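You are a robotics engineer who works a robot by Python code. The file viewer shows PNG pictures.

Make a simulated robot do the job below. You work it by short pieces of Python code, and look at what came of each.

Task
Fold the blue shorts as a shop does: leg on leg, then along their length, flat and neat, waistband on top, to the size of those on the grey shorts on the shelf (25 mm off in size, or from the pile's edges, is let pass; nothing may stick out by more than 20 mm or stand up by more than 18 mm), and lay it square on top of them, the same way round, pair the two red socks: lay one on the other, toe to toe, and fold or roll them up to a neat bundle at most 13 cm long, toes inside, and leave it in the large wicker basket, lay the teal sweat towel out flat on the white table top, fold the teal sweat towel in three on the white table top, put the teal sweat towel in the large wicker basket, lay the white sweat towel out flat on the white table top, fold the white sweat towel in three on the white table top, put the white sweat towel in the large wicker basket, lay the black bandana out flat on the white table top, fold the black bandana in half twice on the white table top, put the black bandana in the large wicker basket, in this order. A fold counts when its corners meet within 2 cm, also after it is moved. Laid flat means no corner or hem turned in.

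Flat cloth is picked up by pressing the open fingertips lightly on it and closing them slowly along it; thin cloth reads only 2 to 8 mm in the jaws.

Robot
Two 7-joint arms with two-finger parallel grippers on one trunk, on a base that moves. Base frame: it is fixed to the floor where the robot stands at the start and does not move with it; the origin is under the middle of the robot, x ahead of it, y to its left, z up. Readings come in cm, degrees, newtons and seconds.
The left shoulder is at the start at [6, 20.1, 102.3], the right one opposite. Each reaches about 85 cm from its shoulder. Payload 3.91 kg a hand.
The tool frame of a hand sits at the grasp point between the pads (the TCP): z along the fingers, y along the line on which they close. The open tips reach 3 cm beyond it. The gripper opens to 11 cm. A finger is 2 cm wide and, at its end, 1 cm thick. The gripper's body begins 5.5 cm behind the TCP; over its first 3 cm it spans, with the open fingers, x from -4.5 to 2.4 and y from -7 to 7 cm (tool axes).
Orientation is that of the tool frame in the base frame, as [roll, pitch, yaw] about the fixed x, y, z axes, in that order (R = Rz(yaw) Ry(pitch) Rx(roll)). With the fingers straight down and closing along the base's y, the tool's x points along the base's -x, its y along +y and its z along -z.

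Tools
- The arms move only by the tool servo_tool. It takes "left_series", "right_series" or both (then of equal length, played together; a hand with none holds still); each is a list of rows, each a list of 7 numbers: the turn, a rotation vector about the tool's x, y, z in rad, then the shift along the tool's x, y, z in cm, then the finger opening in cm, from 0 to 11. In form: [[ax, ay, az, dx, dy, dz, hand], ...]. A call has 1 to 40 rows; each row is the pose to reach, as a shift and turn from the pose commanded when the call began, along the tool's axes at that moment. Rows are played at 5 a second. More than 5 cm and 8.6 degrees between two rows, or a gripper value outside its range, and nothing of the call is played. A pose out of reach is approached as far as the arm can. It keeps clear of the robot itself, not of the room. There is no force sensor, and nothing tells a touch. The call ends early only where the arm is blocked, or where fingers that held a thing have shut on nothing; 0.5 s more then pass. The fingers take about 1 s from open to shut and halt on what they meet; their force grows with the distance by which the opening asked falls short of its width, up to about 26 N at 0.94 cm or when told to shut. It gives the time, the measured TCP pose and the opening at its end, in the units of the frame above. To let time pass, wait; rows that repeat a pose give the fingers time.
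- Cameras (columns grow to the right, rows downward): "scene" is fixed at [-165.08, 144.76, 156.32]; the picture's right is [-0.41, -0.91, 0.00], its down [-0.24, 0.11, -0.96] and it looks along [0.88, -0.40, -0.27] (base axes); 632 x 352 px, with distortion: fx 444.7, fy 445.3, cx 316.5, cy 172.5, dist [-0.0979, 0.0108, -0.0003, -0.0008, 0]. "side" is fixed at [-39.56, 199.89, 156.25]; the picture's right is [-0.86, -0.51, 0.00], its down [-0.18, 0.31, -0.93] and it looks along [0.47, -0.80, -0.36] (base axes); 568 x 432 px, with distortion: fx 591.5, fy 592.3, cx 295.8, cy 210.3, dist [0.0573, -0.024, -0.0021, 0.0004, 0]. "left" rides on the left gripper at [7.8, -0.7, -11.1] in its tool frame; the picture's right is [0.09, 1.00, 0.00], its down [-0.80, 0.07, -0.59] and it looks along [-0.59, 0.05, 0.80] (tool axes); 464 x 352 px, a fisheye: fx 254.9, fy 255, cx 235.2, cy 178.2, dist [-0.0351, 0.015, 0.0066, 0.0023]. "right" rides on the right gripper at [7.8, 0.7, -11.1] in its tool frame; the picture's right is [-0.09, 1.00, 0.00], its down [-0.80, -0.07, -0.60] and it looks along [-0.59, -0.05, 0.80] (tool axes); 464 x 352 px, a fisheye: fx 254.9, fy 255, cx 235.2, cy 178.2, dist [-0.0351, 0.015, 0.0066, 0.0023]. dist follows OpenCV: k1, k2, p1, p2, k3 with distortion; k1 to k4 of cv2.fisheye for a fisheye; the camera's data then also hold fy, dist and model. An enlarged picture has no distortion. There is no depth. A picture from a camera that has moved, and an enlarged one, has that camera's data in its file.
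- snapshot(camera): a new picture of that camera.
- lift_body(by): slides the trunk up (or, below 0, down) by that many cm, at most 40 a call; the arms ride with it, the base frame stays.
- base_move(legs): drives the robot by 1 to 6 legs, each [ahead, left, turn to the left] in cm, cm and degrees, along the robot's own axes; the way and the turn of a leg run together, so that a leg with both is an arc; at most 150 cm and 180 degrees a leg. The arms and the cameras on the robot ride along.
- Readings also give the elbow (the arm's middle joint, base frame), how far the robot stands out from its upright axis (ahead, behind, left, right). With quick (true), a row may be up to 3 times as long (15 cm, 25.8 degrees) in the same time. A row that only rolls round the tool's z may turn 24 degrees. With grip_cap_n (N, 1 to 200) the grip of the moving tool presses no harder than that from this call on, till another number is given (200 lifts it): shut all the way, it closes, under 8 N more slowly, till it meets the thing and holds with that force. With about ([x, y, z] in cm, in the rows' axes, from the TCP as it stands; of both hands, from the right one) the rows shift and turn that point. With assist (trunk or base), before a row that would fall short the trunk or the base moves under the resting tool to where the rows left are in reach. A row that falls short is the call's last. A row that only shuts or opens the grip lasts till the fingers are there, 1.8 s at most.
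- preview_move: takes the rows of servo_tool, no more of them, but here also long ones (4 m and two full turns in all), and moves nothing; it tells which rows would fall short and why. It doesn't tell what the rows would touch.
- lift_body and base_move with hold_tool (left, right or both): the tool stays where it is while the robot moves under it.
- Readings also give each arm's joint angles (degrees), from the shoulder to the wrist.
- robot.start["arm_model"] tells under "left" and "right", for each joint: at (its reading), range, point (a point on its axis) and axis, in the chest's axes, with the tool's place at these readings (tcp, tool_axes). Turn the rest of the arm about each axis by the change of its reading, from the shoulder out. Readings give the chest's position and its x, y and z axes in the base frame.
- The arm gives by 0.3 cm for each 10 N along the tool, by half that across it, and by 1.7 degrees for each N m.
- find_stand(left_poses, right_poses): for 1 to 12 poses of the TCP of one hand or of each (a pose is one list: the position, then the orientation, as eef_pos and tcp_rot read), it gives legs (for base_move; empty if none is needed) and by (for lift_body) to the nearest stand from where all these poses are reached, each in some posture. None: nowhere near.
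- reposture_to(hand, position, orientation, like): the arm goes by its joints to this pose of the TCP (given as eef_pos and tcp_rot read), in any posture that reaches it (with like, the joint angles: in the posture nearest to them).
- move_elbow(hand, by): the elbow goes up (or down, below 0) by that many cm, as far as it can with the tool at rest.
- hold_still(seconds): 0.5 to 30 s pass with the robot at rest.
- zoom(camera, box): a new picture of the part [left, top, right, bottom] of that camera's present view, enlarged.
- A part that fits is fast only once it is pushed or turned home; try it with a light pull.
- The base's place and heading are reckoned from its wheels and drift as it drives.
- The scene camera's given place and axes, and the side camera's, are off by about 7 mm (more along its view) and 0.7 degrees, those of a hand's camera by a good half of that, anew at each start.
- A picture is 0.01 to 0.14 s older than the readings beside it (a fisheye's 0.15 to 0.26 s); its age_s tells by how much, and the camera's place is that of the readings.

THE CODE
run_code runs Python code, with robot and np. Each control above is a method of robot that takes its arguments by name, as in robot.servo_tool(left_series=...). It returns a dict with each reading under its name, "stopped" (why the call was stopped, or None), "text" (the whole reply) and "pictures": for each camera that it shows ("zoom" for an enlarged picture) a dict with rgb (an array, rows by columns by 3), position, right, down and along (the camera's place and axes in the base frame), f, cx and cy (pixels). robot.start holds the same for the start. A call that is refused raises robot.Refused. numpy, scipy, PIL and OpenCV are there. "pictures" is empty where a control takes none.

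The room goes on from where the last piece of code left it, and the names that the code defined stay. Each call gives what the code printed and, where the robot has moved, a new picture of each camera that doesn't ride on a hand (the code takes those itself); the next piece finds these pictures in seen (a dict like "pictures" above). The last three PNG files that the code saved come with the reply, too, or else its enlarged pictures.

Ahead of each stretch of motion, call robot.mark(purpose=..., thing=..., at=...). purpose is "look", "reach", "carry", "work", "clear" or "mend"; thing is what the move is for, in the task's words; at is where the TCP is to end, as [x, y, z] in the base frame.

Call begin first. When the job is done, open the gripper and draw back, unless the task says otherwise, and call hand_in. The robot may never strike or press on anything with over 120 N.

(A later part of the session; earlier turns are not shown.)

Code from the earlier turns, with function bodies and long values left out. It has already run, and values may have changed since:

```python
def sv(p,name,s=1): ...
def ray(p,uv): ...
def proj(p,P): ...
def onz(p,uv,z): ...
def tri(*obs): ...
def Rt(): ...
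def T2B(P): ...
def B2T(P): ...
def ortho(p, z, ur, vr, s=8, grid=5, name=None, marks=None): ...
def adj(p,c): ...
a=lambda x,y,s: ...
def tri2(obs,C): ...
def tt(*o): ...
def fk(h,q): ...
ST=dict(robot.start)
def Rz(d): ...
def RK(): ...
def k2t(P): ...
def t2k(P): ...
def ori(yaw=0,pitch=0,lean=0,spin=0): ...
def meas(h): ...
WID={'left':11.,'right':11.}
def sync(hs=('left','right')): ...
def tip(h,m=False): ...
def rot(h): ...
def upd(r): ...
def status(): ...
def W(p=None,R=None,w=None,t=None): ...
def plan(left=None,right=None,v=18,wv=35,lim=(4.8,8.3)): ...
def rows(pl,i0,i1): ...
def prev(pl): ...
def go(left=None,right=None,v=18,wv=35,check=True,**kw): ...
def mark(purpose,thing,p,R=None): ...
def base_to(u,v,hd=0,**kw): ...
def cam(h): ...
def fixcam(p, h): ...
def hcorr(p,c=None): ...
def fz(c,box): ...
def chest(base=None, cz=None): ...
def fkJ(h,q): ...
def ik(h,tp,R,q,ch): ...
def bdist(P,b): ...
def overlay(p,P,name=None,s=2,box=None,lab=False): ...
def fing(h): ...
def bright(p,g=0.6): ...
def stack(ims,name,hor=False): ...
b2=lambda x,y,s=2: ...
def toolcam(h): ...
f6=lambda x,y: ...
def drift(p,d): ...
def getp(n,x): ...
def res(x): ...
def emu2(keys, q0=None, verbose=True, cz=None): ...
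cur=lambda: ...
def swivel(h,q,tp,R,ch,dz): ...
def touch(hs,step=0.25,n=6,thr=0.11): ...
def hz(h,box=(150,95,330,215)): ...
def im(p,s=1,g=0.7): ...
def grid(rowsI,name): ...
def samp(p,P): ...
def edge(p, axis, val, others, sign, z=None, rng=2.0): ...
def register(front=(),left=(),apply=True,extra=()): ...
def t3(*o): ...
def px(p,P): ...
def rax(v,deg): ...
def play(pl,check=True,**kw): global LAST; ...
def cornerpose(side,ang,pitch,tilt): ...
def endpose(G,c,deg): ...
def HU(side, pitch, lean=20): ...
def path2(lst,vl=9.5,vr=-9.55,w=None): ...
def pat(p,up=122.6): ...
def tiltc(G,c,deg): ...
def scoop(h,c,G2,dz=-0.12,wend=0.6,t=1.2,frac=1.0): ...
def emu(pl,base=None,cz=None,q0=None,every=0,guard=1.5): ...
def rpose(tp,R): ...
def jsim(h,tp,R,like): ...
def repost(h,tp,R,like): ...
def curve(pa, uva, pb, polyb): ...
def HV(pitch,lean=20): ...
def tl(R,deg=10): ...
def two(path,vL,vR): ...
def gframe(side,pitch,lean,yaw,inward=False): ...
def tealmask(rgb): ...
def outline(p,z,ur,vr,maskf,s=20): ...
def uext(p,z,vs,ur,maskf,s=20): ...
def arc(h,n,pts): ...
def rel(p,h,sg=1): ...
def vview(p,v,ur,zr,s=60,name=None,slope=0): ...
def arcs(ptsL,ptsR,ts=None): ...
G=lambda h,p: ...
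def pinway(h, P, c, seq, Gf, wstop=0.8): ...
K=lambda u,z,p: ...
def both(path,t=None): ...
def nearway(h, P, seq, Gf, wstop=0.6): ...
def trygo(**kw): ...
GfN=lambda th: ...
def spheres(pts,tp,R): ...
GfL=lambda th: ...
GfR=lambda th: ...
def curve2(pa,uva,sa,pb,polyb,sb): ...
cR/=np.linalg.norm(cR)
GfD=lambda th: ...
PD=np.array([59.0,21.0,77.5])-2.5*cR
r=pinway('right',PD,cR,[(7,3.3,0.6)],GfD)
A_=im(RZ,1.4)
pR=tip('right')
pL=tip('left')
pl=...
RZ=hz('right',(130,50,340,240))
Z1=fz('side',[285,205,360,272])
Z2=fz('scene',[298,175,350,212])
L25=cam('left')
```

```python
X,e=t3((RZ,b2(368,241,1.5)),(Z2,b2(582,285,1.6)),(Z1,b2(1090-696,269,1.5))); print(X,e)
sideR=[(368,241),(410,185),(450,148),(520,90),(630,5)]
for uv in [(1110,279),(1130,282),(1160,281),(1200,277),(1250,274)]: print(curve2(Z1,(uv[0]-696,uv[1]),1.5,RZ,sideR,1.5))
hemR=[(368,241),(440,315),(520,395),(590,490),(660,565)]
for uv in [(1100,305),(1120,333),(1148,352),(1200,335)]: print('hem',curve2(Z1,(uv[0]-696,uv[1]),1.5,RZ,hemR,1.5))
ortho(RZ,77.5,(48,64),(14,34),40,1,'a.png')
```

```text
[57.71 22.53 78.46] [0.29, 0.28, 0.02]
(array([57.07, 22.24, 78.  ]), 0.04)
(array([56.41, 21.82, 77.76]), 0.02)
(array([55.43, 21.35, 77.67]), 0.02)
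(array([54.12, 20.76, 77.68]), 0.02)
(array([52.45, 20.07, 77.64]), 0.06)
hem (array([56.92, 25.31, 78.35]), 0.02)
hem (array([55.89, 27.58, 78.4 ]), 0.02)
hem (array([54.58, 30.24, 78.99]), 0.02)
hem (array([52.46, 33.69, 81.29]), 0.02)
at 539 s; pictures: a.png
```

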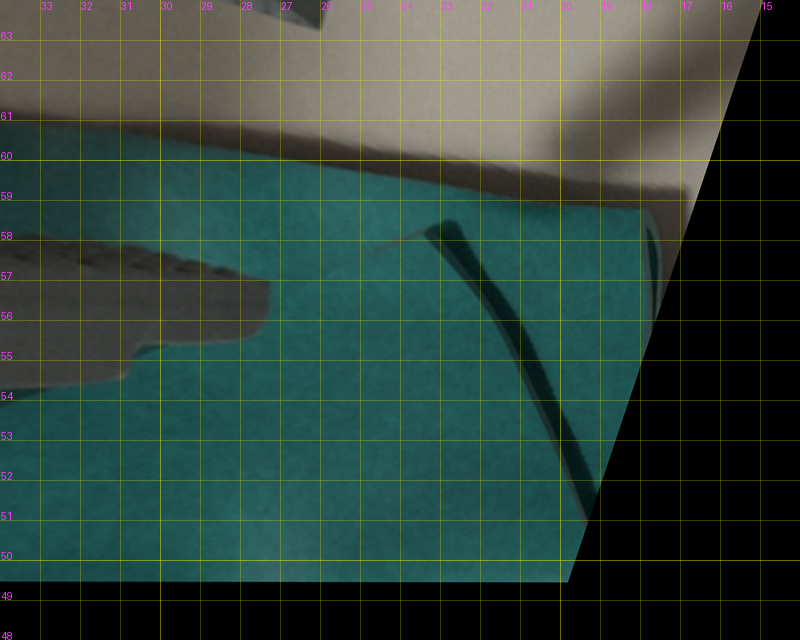

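```python
import inspect
status()
p=fz('side',[280,215,375,280])
a=cam('left'); b=cam('right')
sv(im(p),'a.png') if False else None
```

```text
t 539.5 base [ 5.96 28.73] 0.16 chest z 102.53
  left tip [48.64 41.51 83.97] dev [ 0.14  0.01 -0.03] 0.14 w 0.26 elbow [ 29.16  58.22 130.2 ] q [-3.1, 30.7, 11.9, 120.2, -51.8, 31.6, -37.7]
  right tip [58.07 22.91 83.89] dev [ 0.07 -0.09 -0.11] 0.29 w 3.98 elbow [ 36.12   1.29 125.1 ] q [-1.7, 45.4, 17.9, 95.3, -38.0, 41.3, -34.0]
at 539 s; pictures: 782_zoom.png
```

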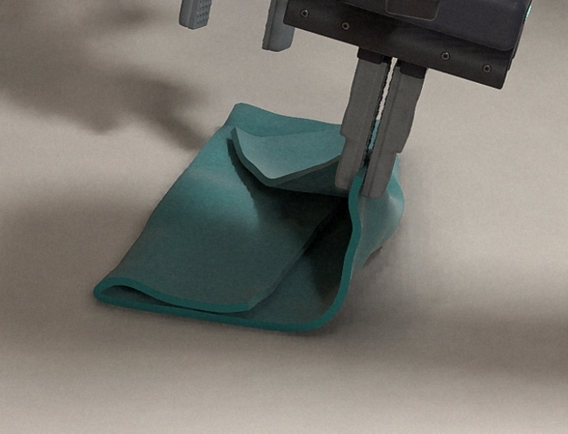

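```python
S=fz('side',[280,215,375,280]); L=cam('left'); R=cam('right'); Rz_=hz('right',(120,80,350,255)); 
stack([im(L,1.5),im(R,1.5)],'a.png',hor=True); im(Rz_,2).save('b.png'); im(S,2).save('c.png')
```

```text
at 539 s; pictures: a.png, b.png, c.png
```

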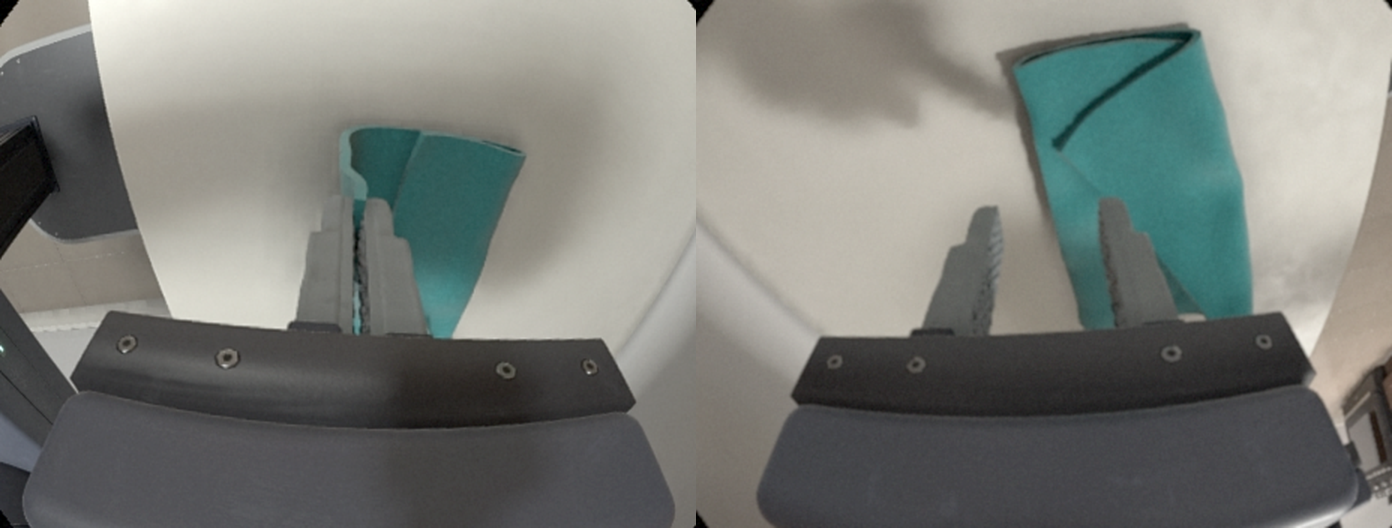

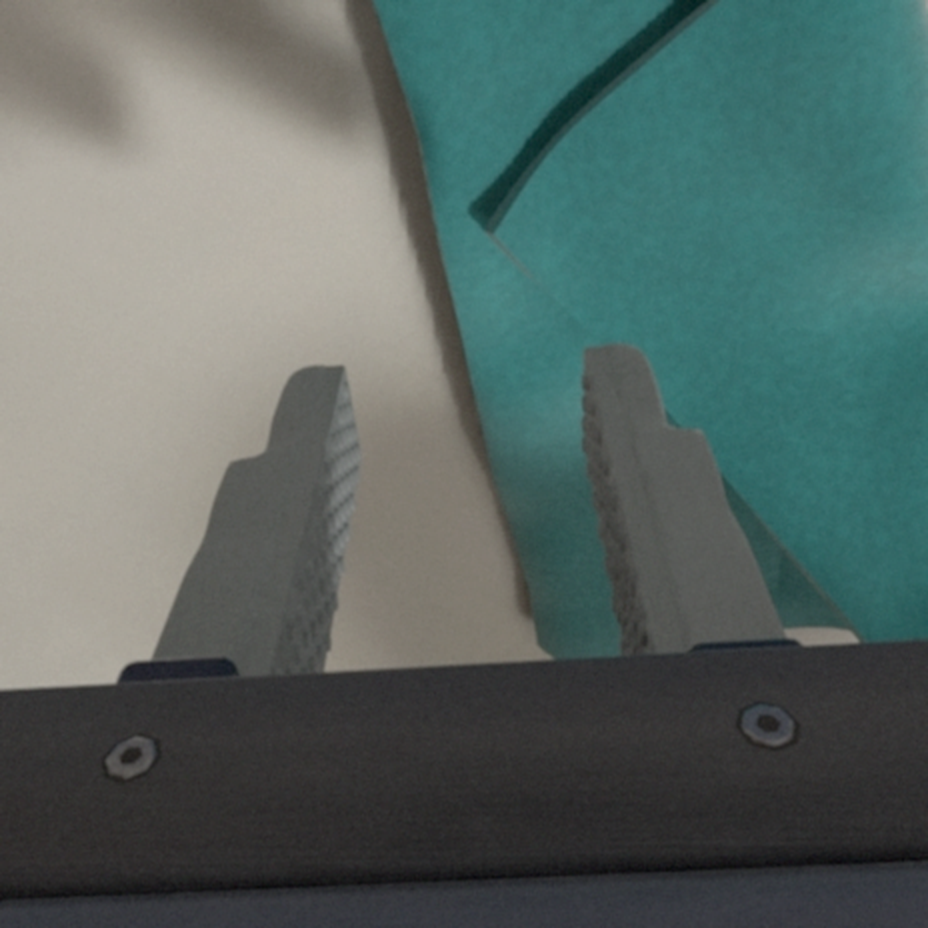

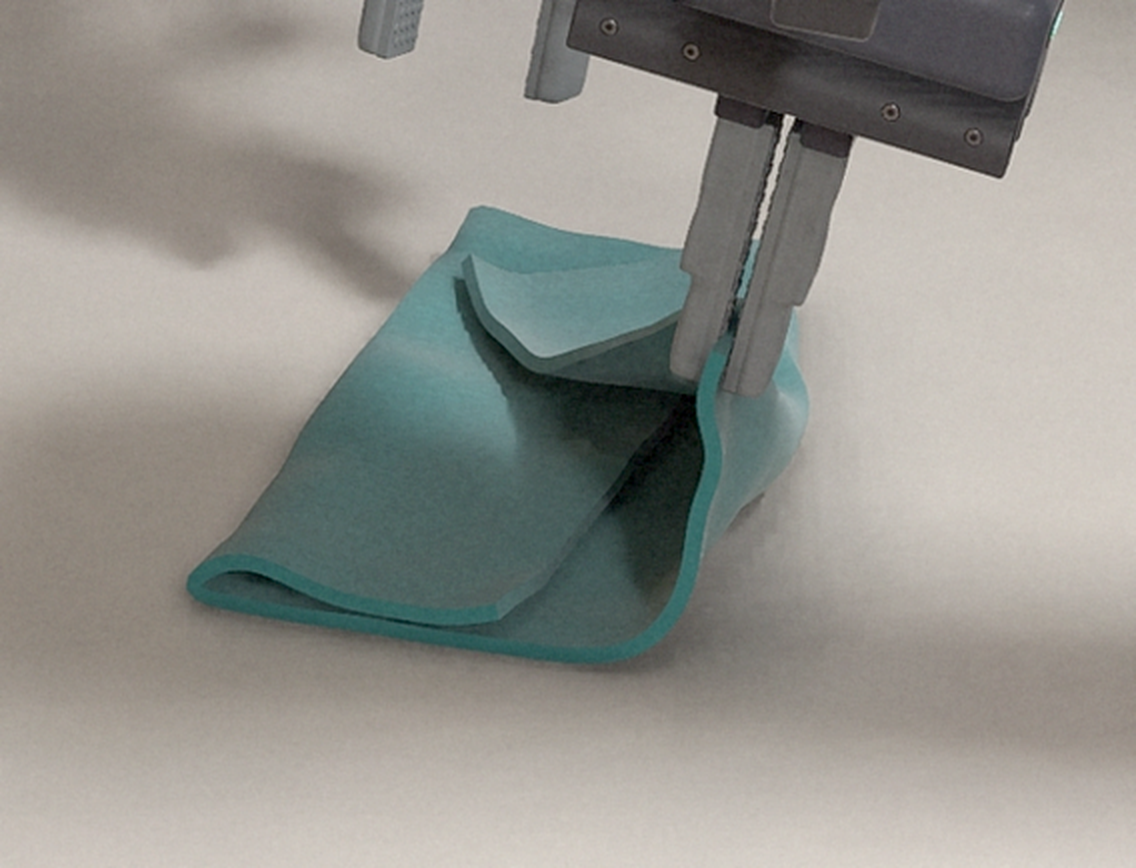

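```python
Rr=hz('right',(190,0,370,135)); Lz=hz('left',(205,65,375,195))
A=ortho(Rr,76.8,(44,66),(14,30),s=40,grid=1); B=ortho(Lz,76.6,(44,66),(34,48),s=40,grid=1)
stack([B,A],'a.png',hor=True); vview(S,43.0,(45,65),(75,86),s=55,name='b.png',slope=-0.12); im(Rr,2).save('c.png')
```

```text
at 539 s; pictures: a.png, b.png, c.png
```

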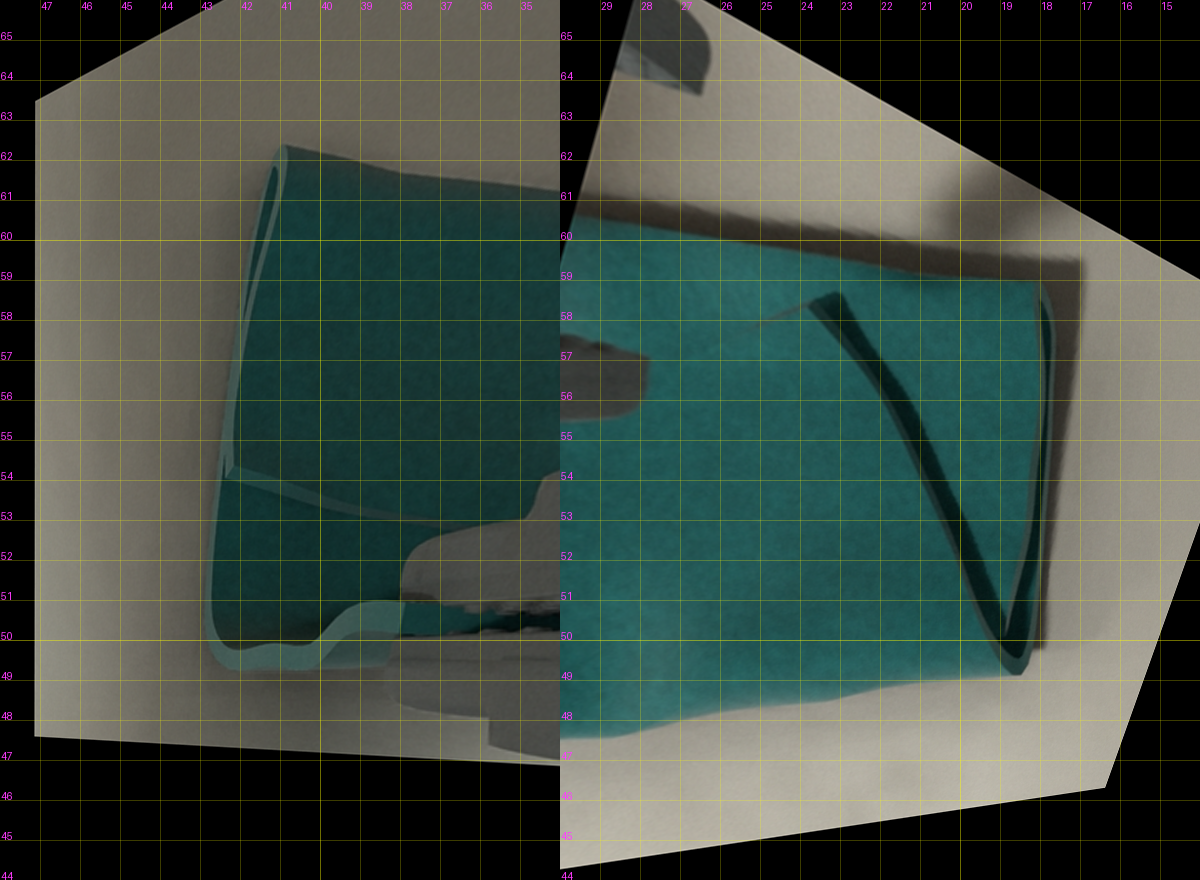

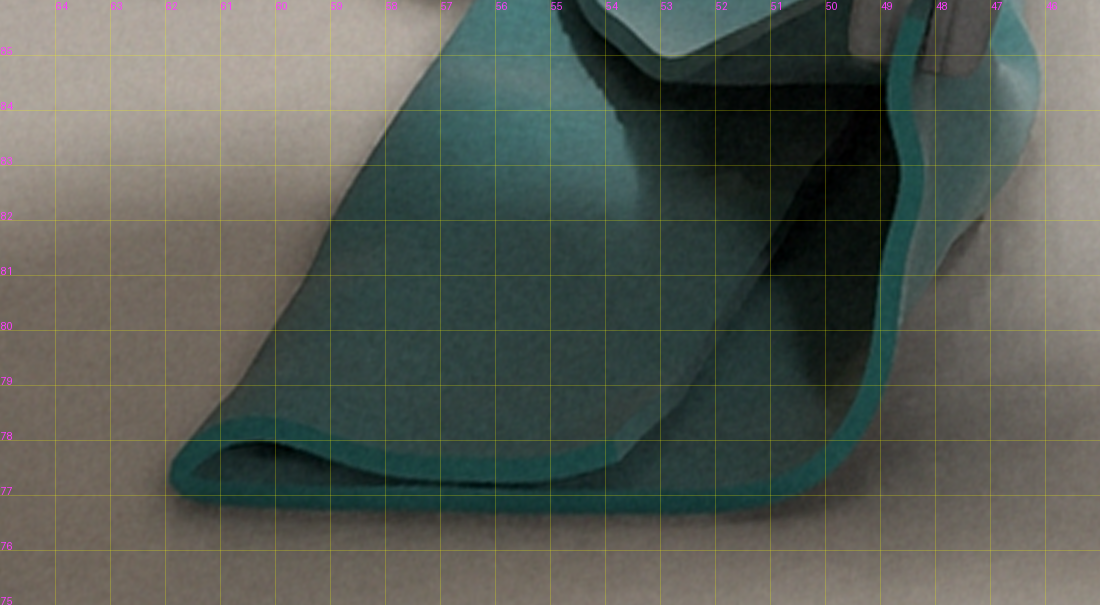

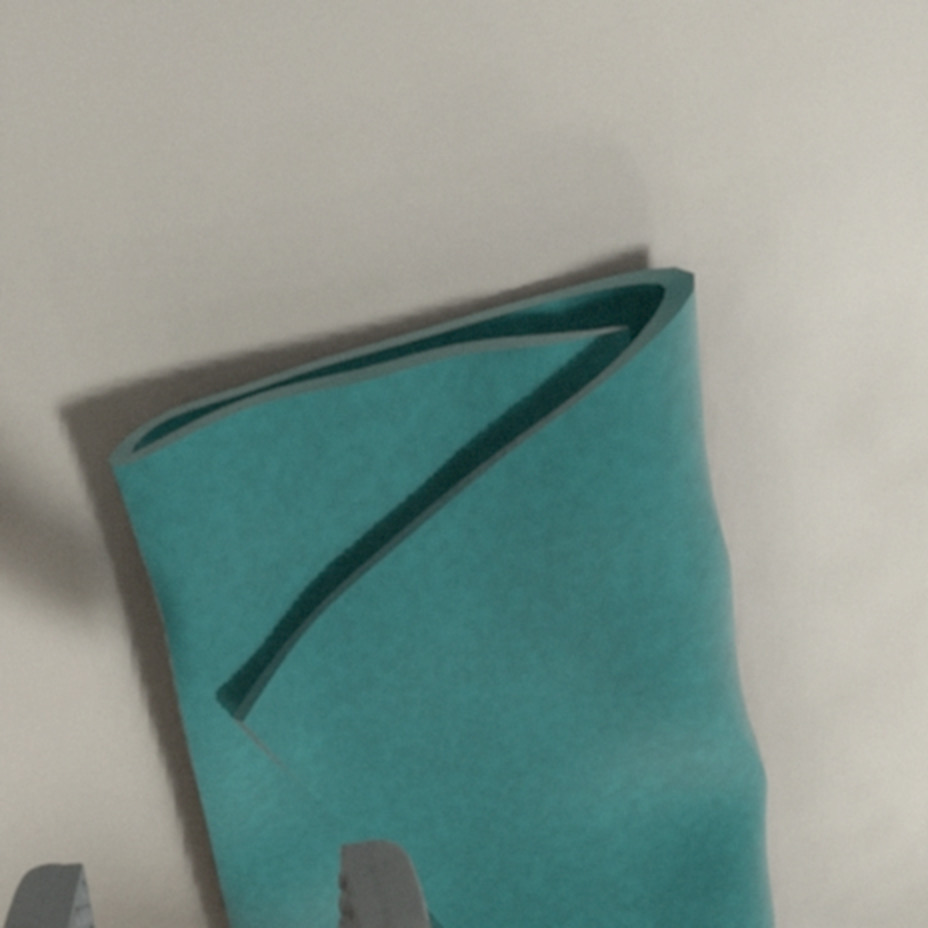

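```python
c=np.array([-np.cos(np.radians(12)),np.sin(np.radians(12)),0])
H=np.array([53.7,40.5,0]); P=H-2.7*c+[0,0,76.95]
GfX=lambda th:gframe(-1,-th,5,-12)   # outer finger is the near one: it rises when the pitch is negative
print(GfX(-5).round(2))
w0=pinway('right',P,c,[(-5,3.9,None)],GfX)[0]; print(w0['p'])
pl=plan(left=[W([46,42.2,82.8],gframe(1,32,3,-6)),W([43.8,42.9,80.6],gframe(1,50,3,-8)),W()],
        right=[W([57.5,27,85],None,3.9),W([55.5,35,84.5],gframe(-1,5,8,-12),3.9),W(w0['p']+[0,0,4],w0['R'],3.9)],v=12)
try: emu(pl)
except Exception as e: print(e)
pl2=plan(left=[W([43.8,42.9,80.6],gframe(1,50,3,-8)),W(),W()],right=[W(),W(w0['p'],w0['R']),W([52.5,40.5,79],gframe(-1,-20,5,-12))])
try: emu(pl2)
except Exception as e: print(e)
print(robot.preview_move(**rows(pl,0,len(pl['left'][0])))['text'])
```

```text
[[-0.2  -0.97  0.1 ]
 [-0.98  0.21  0.07]
 [-0.09 -0.09 -0.99]]
[54.44 40.34 76.78]
left rows 12 q [  56.   77.   53.  152. -164.   82.    7.] elbow [ 31.  77. 100.] wrist [26. 47. 96.] err 2.24 {'table': 6.0}
right rows 12 q [-27.  63.  15.  80. -40.  50. -16.] elbow [ 39.  16. 121.] wrist [ 52.  39. 104.] err 0.04 {}
arm-arm 5.0
left rows 18 q [  61.   84.   57.  152. -164.   84.   -3.] elbow [28. 78. 96.] wrist [26. 47. 96.] err 2.03 {'table': 6.0}
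right rows 18 q [-16.  74.  25.  63. -26.  70. -31.] elbow [ 43.  14. 114.] wrist [ 60.  37. 101.] err 0.04 {}
arm-arm 5.7
every row is in reach
at 539 s; pictures: scene, side
```

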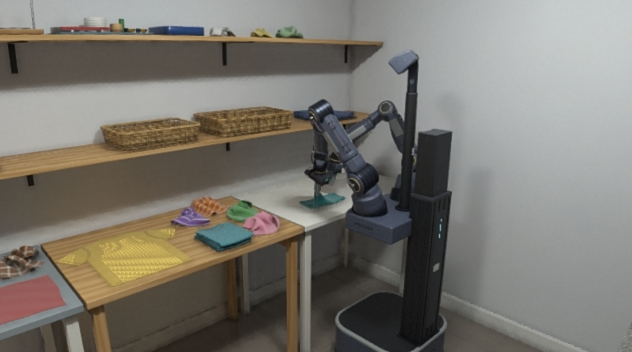

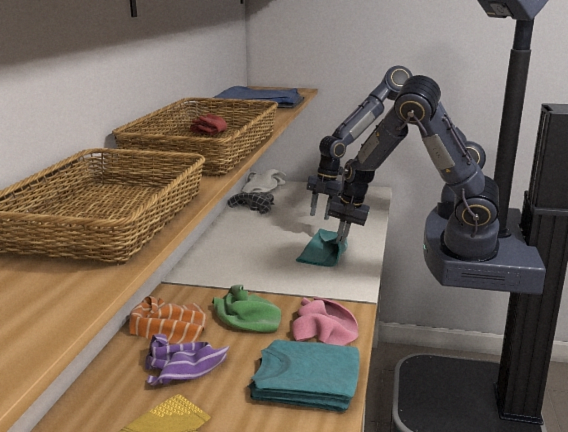

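```python
pl=plan(left=[W([45.6,42.4,82.9],gframe(1,20,3,-6)),W([43.0,43.4,79.8],gframe(1,25,3,-8))],v=7)
emu(pl)
mark('mend','teal sweat towel',[43,43.4,79.8])
play(pl); status()
S=fz('side',[280,215,375,280]); R=cam('right'); Rr=hz('right',(180,0,400,165))
im(S,2).save('a.png'); stack([im(R,1.5),im(Rr,1.5)],'b.png',hor=True)
```

```text
left rows 8 q [  -0.   32.    6.  142. -134.   25.   35.] elbow [ 30.  59. 129.] wrist [ 33.  46. 101.] err 0.04 {}
arm-arm 11.9
t 541.7 base [ 5.96 28.73] 0.16 chest z 102.49
  left tip [43.1  43.43 79.7 ] dev [ 0.1   0.03 -0.1 ] 0.19 w 0.26 elbow [ 30.09  58.94 129.3 ] q [0.2, 32.4, 7.2, 141.5, -133.9, 24.8, 34.9]
  right tip [58.03 22.93 83.91] dev [ 0.03 -0.07 -0.09] 0.29 w 3.98 elbow [ 36.03   1.32 125.1 ] q [-1.7, 45.3, 17.9, 95.3, -38.0, 41.4, -34.0]
at 542 s; pictures: scene, side, a.png, b.png
```

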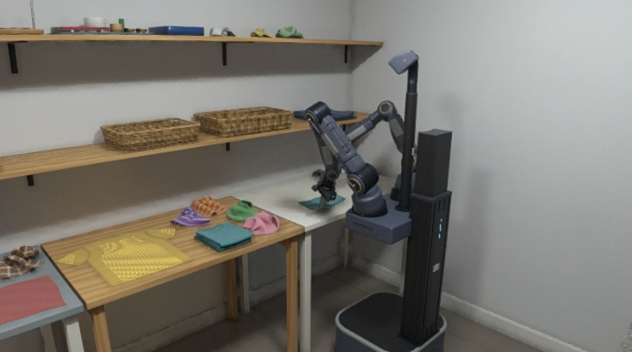

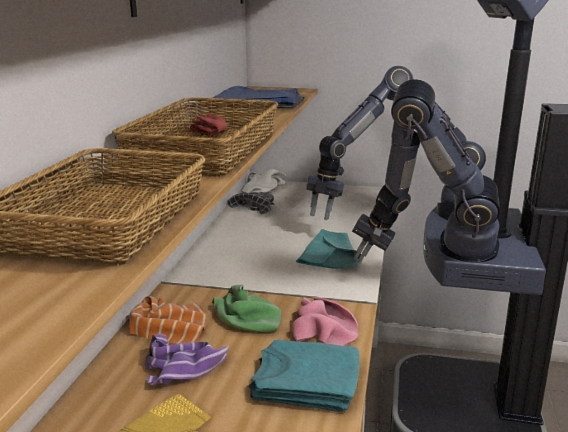

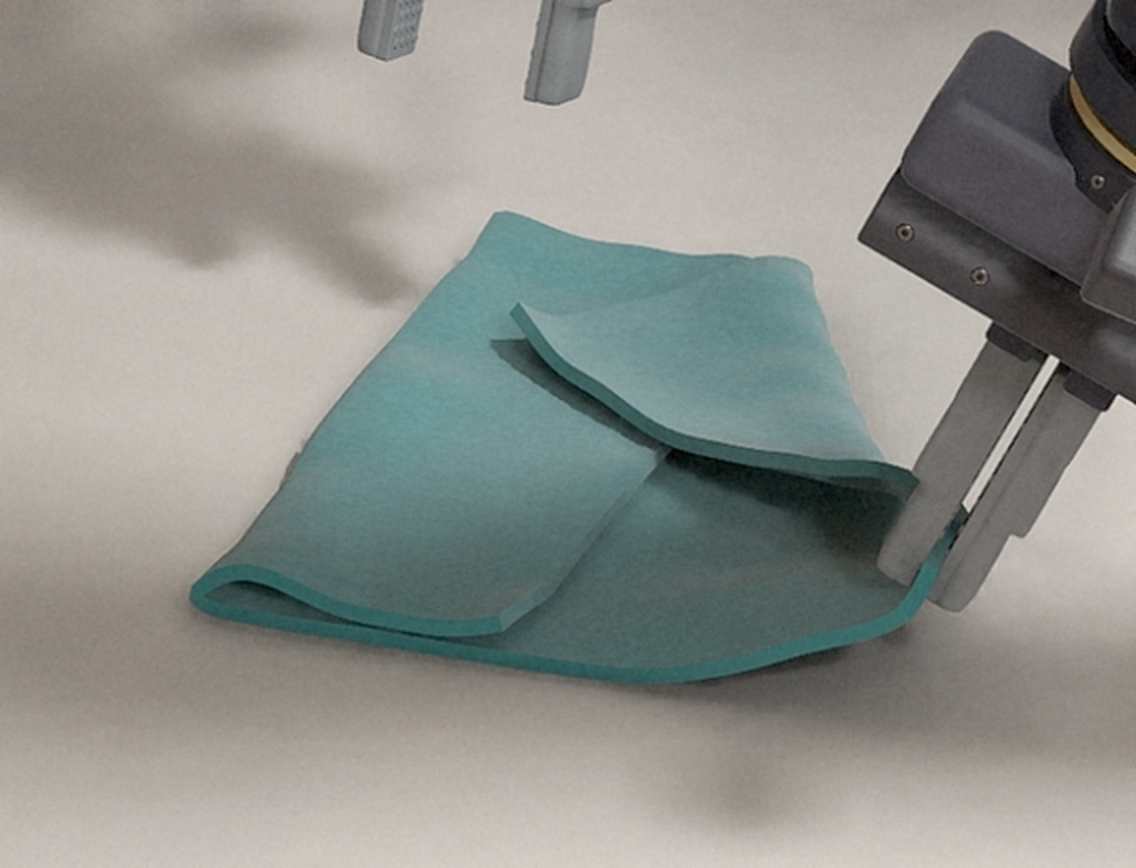

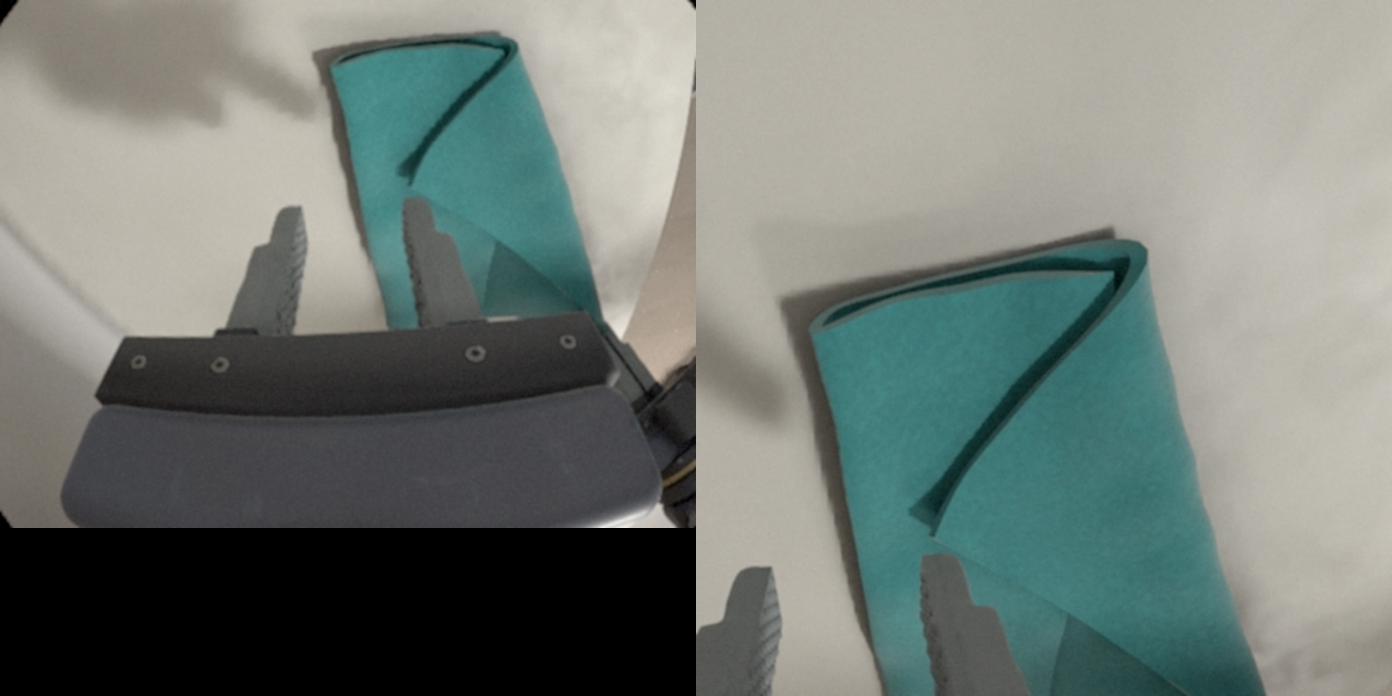

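```python
print(t3((S,b2(518,303,2)),(Rr,b2(239,538,1.5))))
hemS=[(518,303),(535,332),(560,357),(600,378),(640,412),(675,432),(740,450),(830,460)]
for q in [(270,556),(310,580),(372,616)]:
    print('hem',curve2(Rr,q,1.5,S,hemS,2))
sideS=[(518,303),(545,313),(600,305),(660,283),(740,258),(780,260)]
for q in [(250,503),(275,465),(330,393),(400,315)]:
    print('side',curve2(Rr,q,1.5,S,sideS,2))
print('X1R',B2T(onz(Rr,np.array([b2(418,271,1.5)]),77.0)), 'crease',B2T(onz(Rr,np.array([b2(115,328,1.5)]),76.8)))
ortho(Rr,77.0,(44,66),(14,36),s=40,grid=1,name='a.png')
```

```text
(array([55.92, 25.76, 78.61]), [0.07, 0.07])
hem (array([55.07, 27.17, 78.31]), 0.0)
hem (array([53.77, 28.87, 78.26]), 0.02)
hem (array([51.57, 31.61, 78.25]), 0.02)
side (array([55.35, 24.82, 77.99]), 0.0)
side (array([54.22, 23.72, 77.74]), 0.02)
side (array([52.13, 21.71, 77.89]), 0.02)
side (array([50.08, 20.07, 77.99]), 0.0)
X1R [[49.38 19.47 77.  ]] crease [[58.13 18.16 76.8 ]]
at 542 s; pictures: a.png
```

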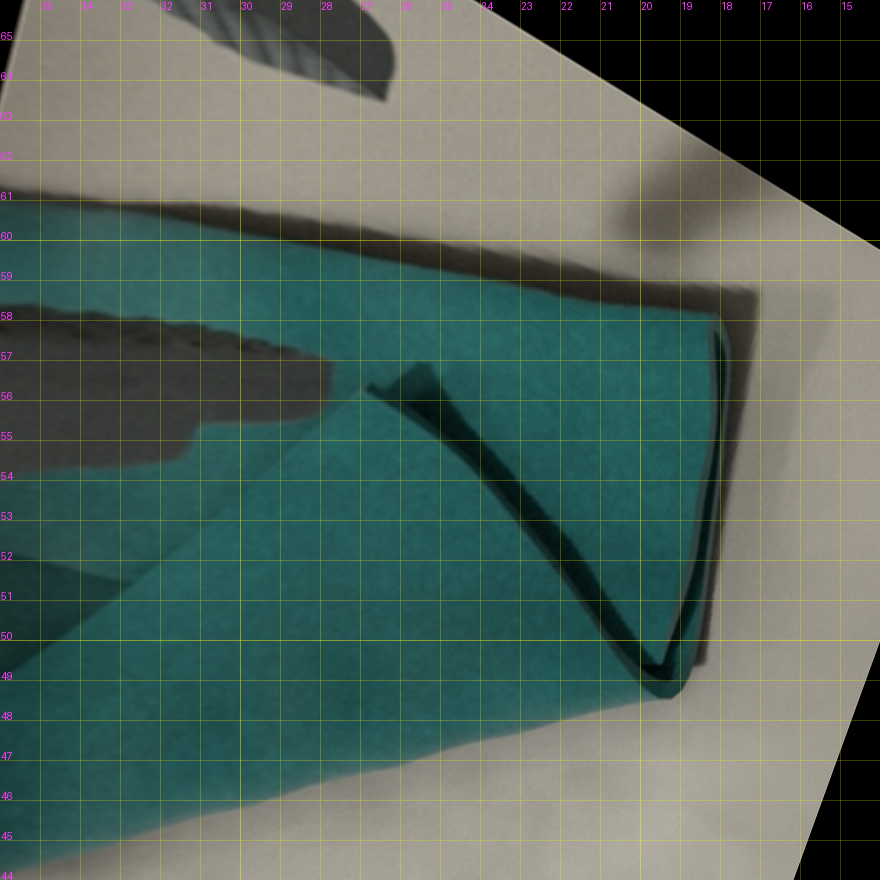

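```python
c=np.array([np.cos(np.radians(35)),np.sin(np.radians(35)),0])
H=np.array([54.95,27.2,0]); P=H-2.2*c+[0,0,77.38]
GfX=lambda th:gframe(-1,th,3,35)
w0=pinway('right',P,c,[(2,3.1,None)],GfX)[0]; print(w0['p'])
pl=plan(right=[W(w0['p']+[0.5,-0.6,4.5],gframe(-1,3,5,22),3.1),W(w0['p']+[0,0,1.6],w0['R'],3.1)],v=10)
emu(pl); mark('mend','teal sweat towel',w0['p']); play(pl); status()
S=fz('side',[295,220,355,265]); Rr=hz('right',(165,70,335,200))
im(S,2).save('a.png'); im(Rr,2).save('b.png')
```

```text
[54.42 26.83 77.43]
right rows 10 q [ -3.  57.  25.  91. -48.  52. -70.] elbow [ 40.   4. 120.] wrist [ 54.  25. 102.] err 0.02 {}
arm-arm 10.7
t 544.4 base [ 5.96 28.73] 0.16 chest z 102.49
  left tip [43.13 43.44 79.73] dev [ 0.13  0.04 -0.07] 0.21 w 0.26 elbow [ 30.09  58.94 129.3 ] q [0.2, 32.3, 7.2, 141.5, -134.0, 24.8, 34.9]
  right tip [54.42 26.75 78.95] dev [ 0.   -0.07 -0.09] 0.25 w 2.98 elbow [ 40.22   4.09 120.7 ] q [-3.7, 56.5, 24.1, 91.8, -48.1, 51.5, -70.1]
at 544 s; pictures: scene, side, a.png, b.png
```

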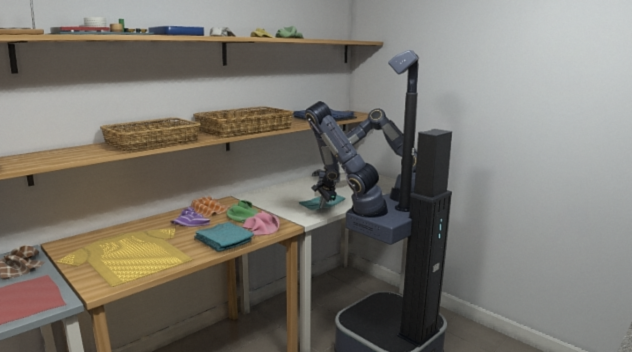

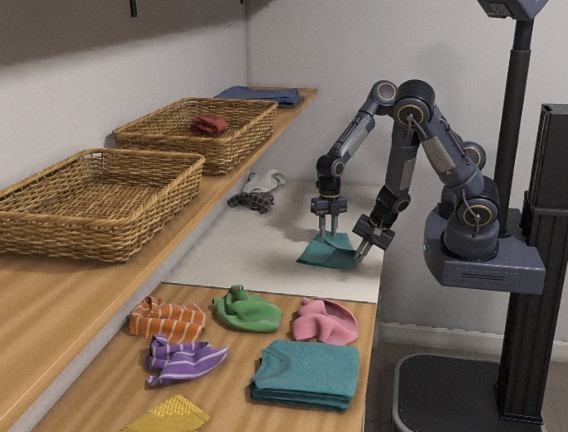

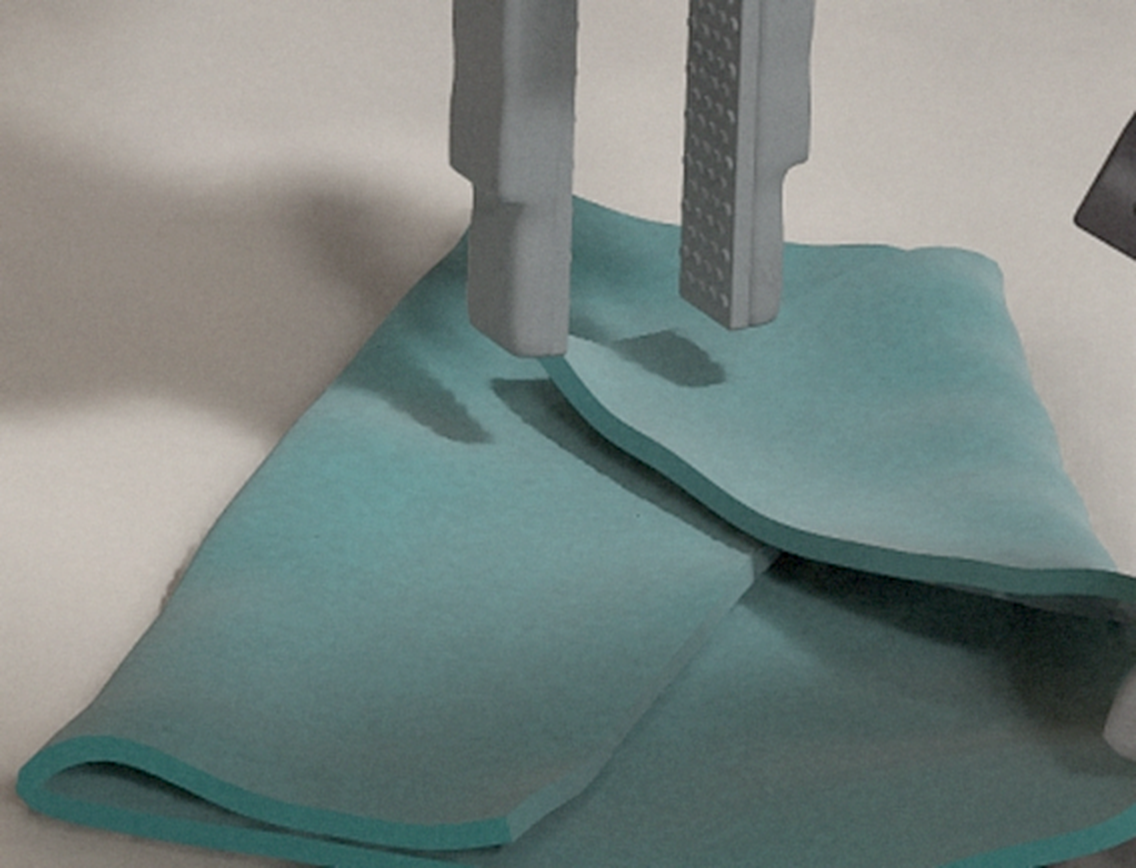

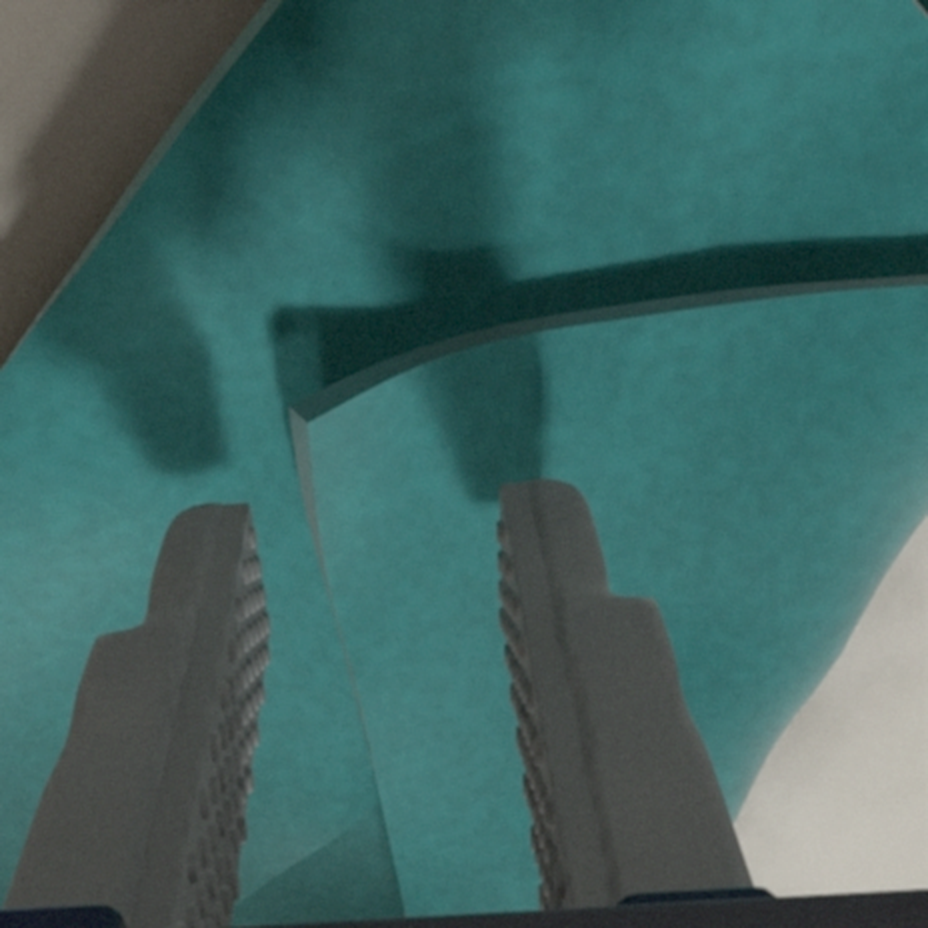

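```python
P=H-2.15*c+[0,0,77.45]
go(right=pinway('right',P,c,[(1,3.0,0.6),(1,2.3,0.4),(1,1.5,0.4),(1,0.7,0.4),(1,0,0.5)],GfX,wstop=0.5)); status()
S=fz('side',[295,220,355,265]); Rr=hz('right',(165,70,335,200))
im(S,2).save('a.png'); im(Rr,2).save('b.png')
```

```text
t 557.0 base [ 5.96 28.73] 0.16 chest z 102.51
  left tip [43.13 43.44 79.73] dev [ 0.13  0.04 -0.07] 0.21 w 0.26 elbow [ 30.09  58.94 129.3 ] q [0.3, 32.4, 7.2, 141.5, -134.1, 24.9, 34.9]
  right tip [53.43 26.06 77.4 ] dev [ 0.04 -0.05 -0.05] 0.38 w 0.38 elbow [ 40.62   3.72 119.9 ] q [-2.3, 57.8, 24.3, 93.2, -49.7, 50.9, -69.0]
at 557 s; pictures: scene, side, a.png, b.png
```

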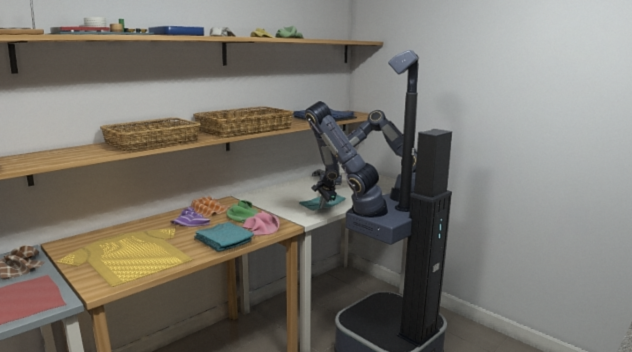

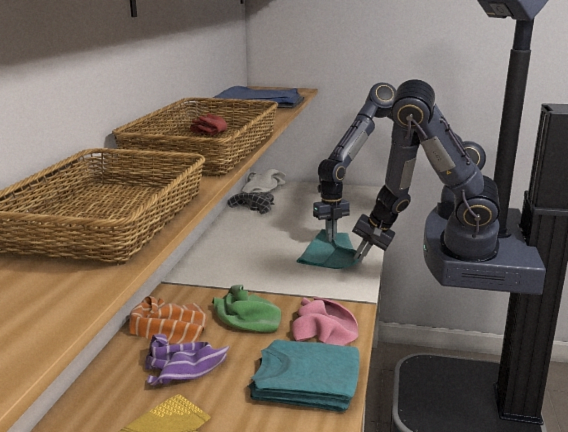

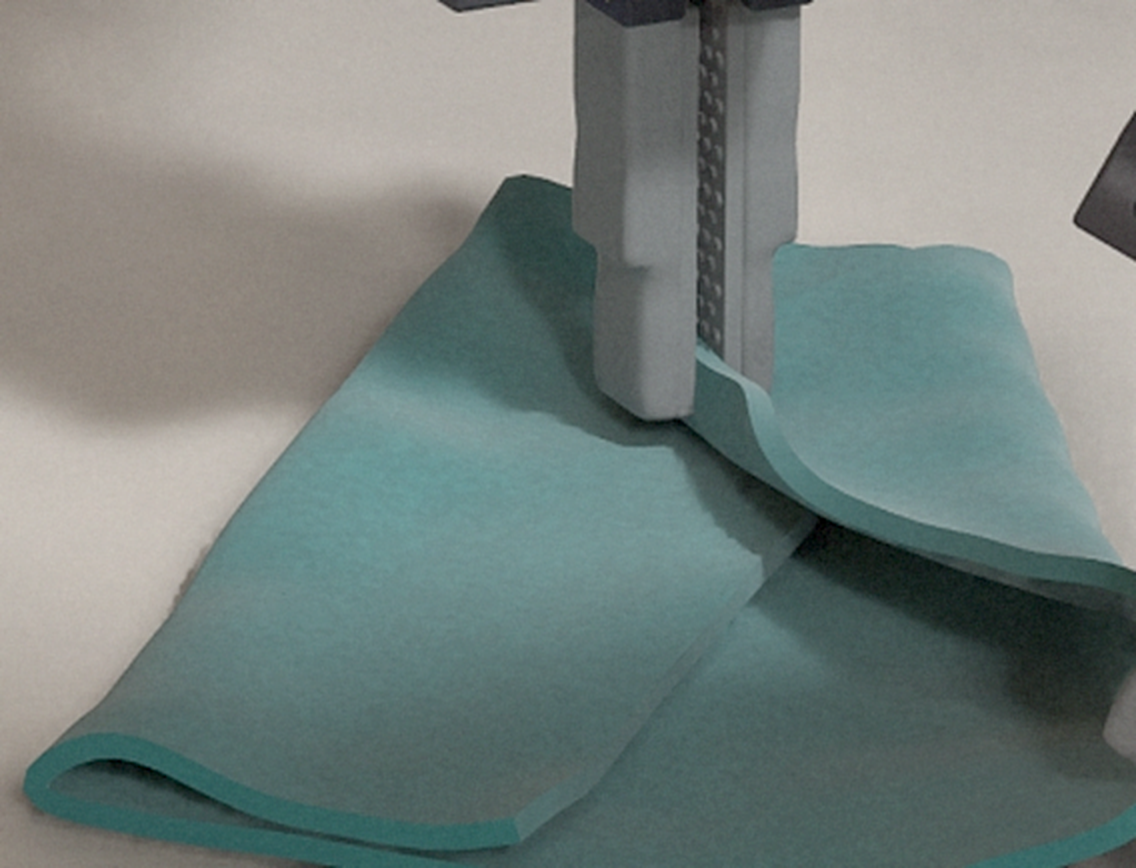

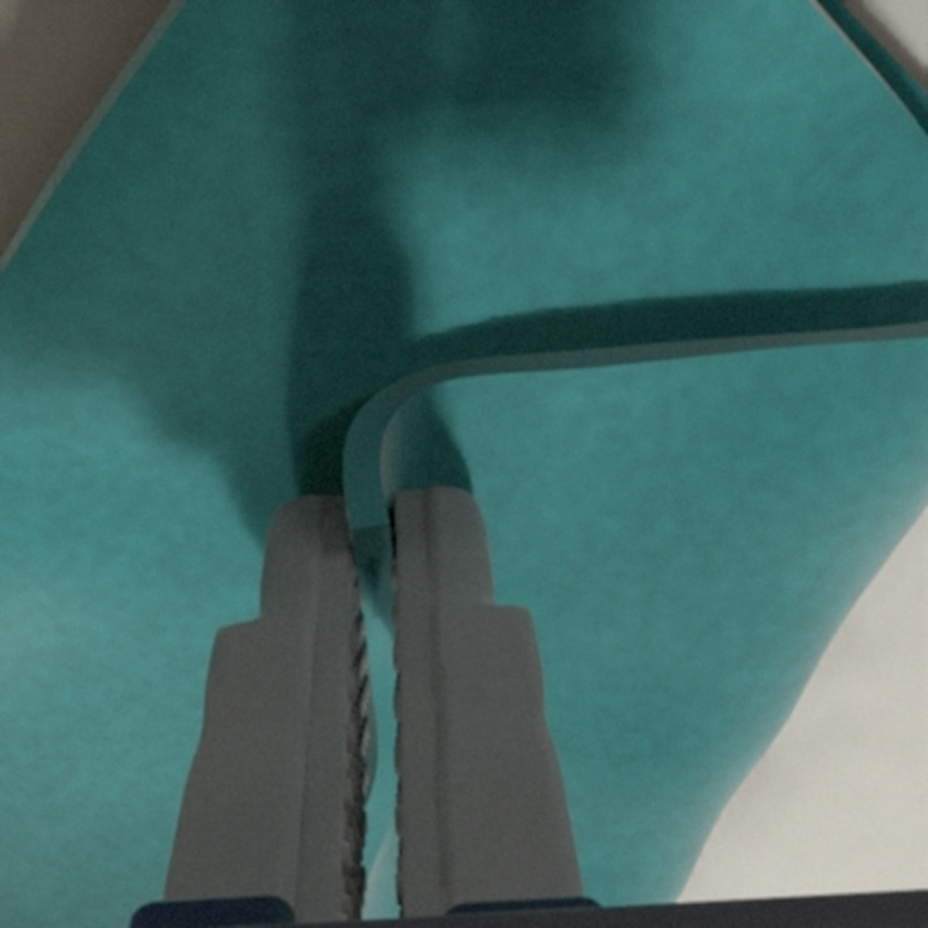

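```python
pl=plan(right=[W([52.2,25.2,80.2],gframe(-1,0,3,28)),W([48.6,23.7,83.0],gframe(-1,5,3,12)),W([44.6,22.6,82.6],gframe(-1,15,3,0)),W([41.6,22.3,79.3],gframe(-1,24,3,-8))],
        left=[W(),W(),W([42.9,43.4,79.5]),W([42.6,43.4,78.4])],v=8)
emu(pl); mark('mend','teal sweat towel',[41.6,22.3,79.3]); play(pl); status()
S=fz('side',[290,215,385,280]); R=cam('right'); L=cam('left')
im(S,2).save('a.png'); stack([im(L,1.5),im(R,1.5)],'b.png',hor=True)
```

```text
left rows 13 q [   3.   36.    9.  142. -139.   29.   38.] elbow [ 32.  59. 128.] wrist [ 33.  46. 100.] err 0.03 {'table': 7.8}
right rows 13 q [ -33.   43.   -2.  137. -110.   30.   55.] elbow [ 31.  12. 130.] wrist [ 32.  22. 101.] err 0.03 {}
arm-arm 7.2
t 560.0 base [ 5.96 28.73] 0.16 chest z 102.48
  left tip [42.71 43.42 78.36] dev [ 0.11  0.02 -0.04] 0.2 w 0.26 elbow [ 31.73  59.58 127.8 ] q [3.3, 36.0, 9.3, 141.9, -138.7, 28.5, 38.2]
  right tip [41.59 22.29 79.22] dev [-0.01 -0.01 -0.08] 0.37 w 0.36 elbow [ 31.23  12.11 130.2 ] q [-33.4, 42.7, -1.8, 136.6, -109.2, 30.0, 54.3]
at 560 s; pictures: scene, side, a.png, b.png
```

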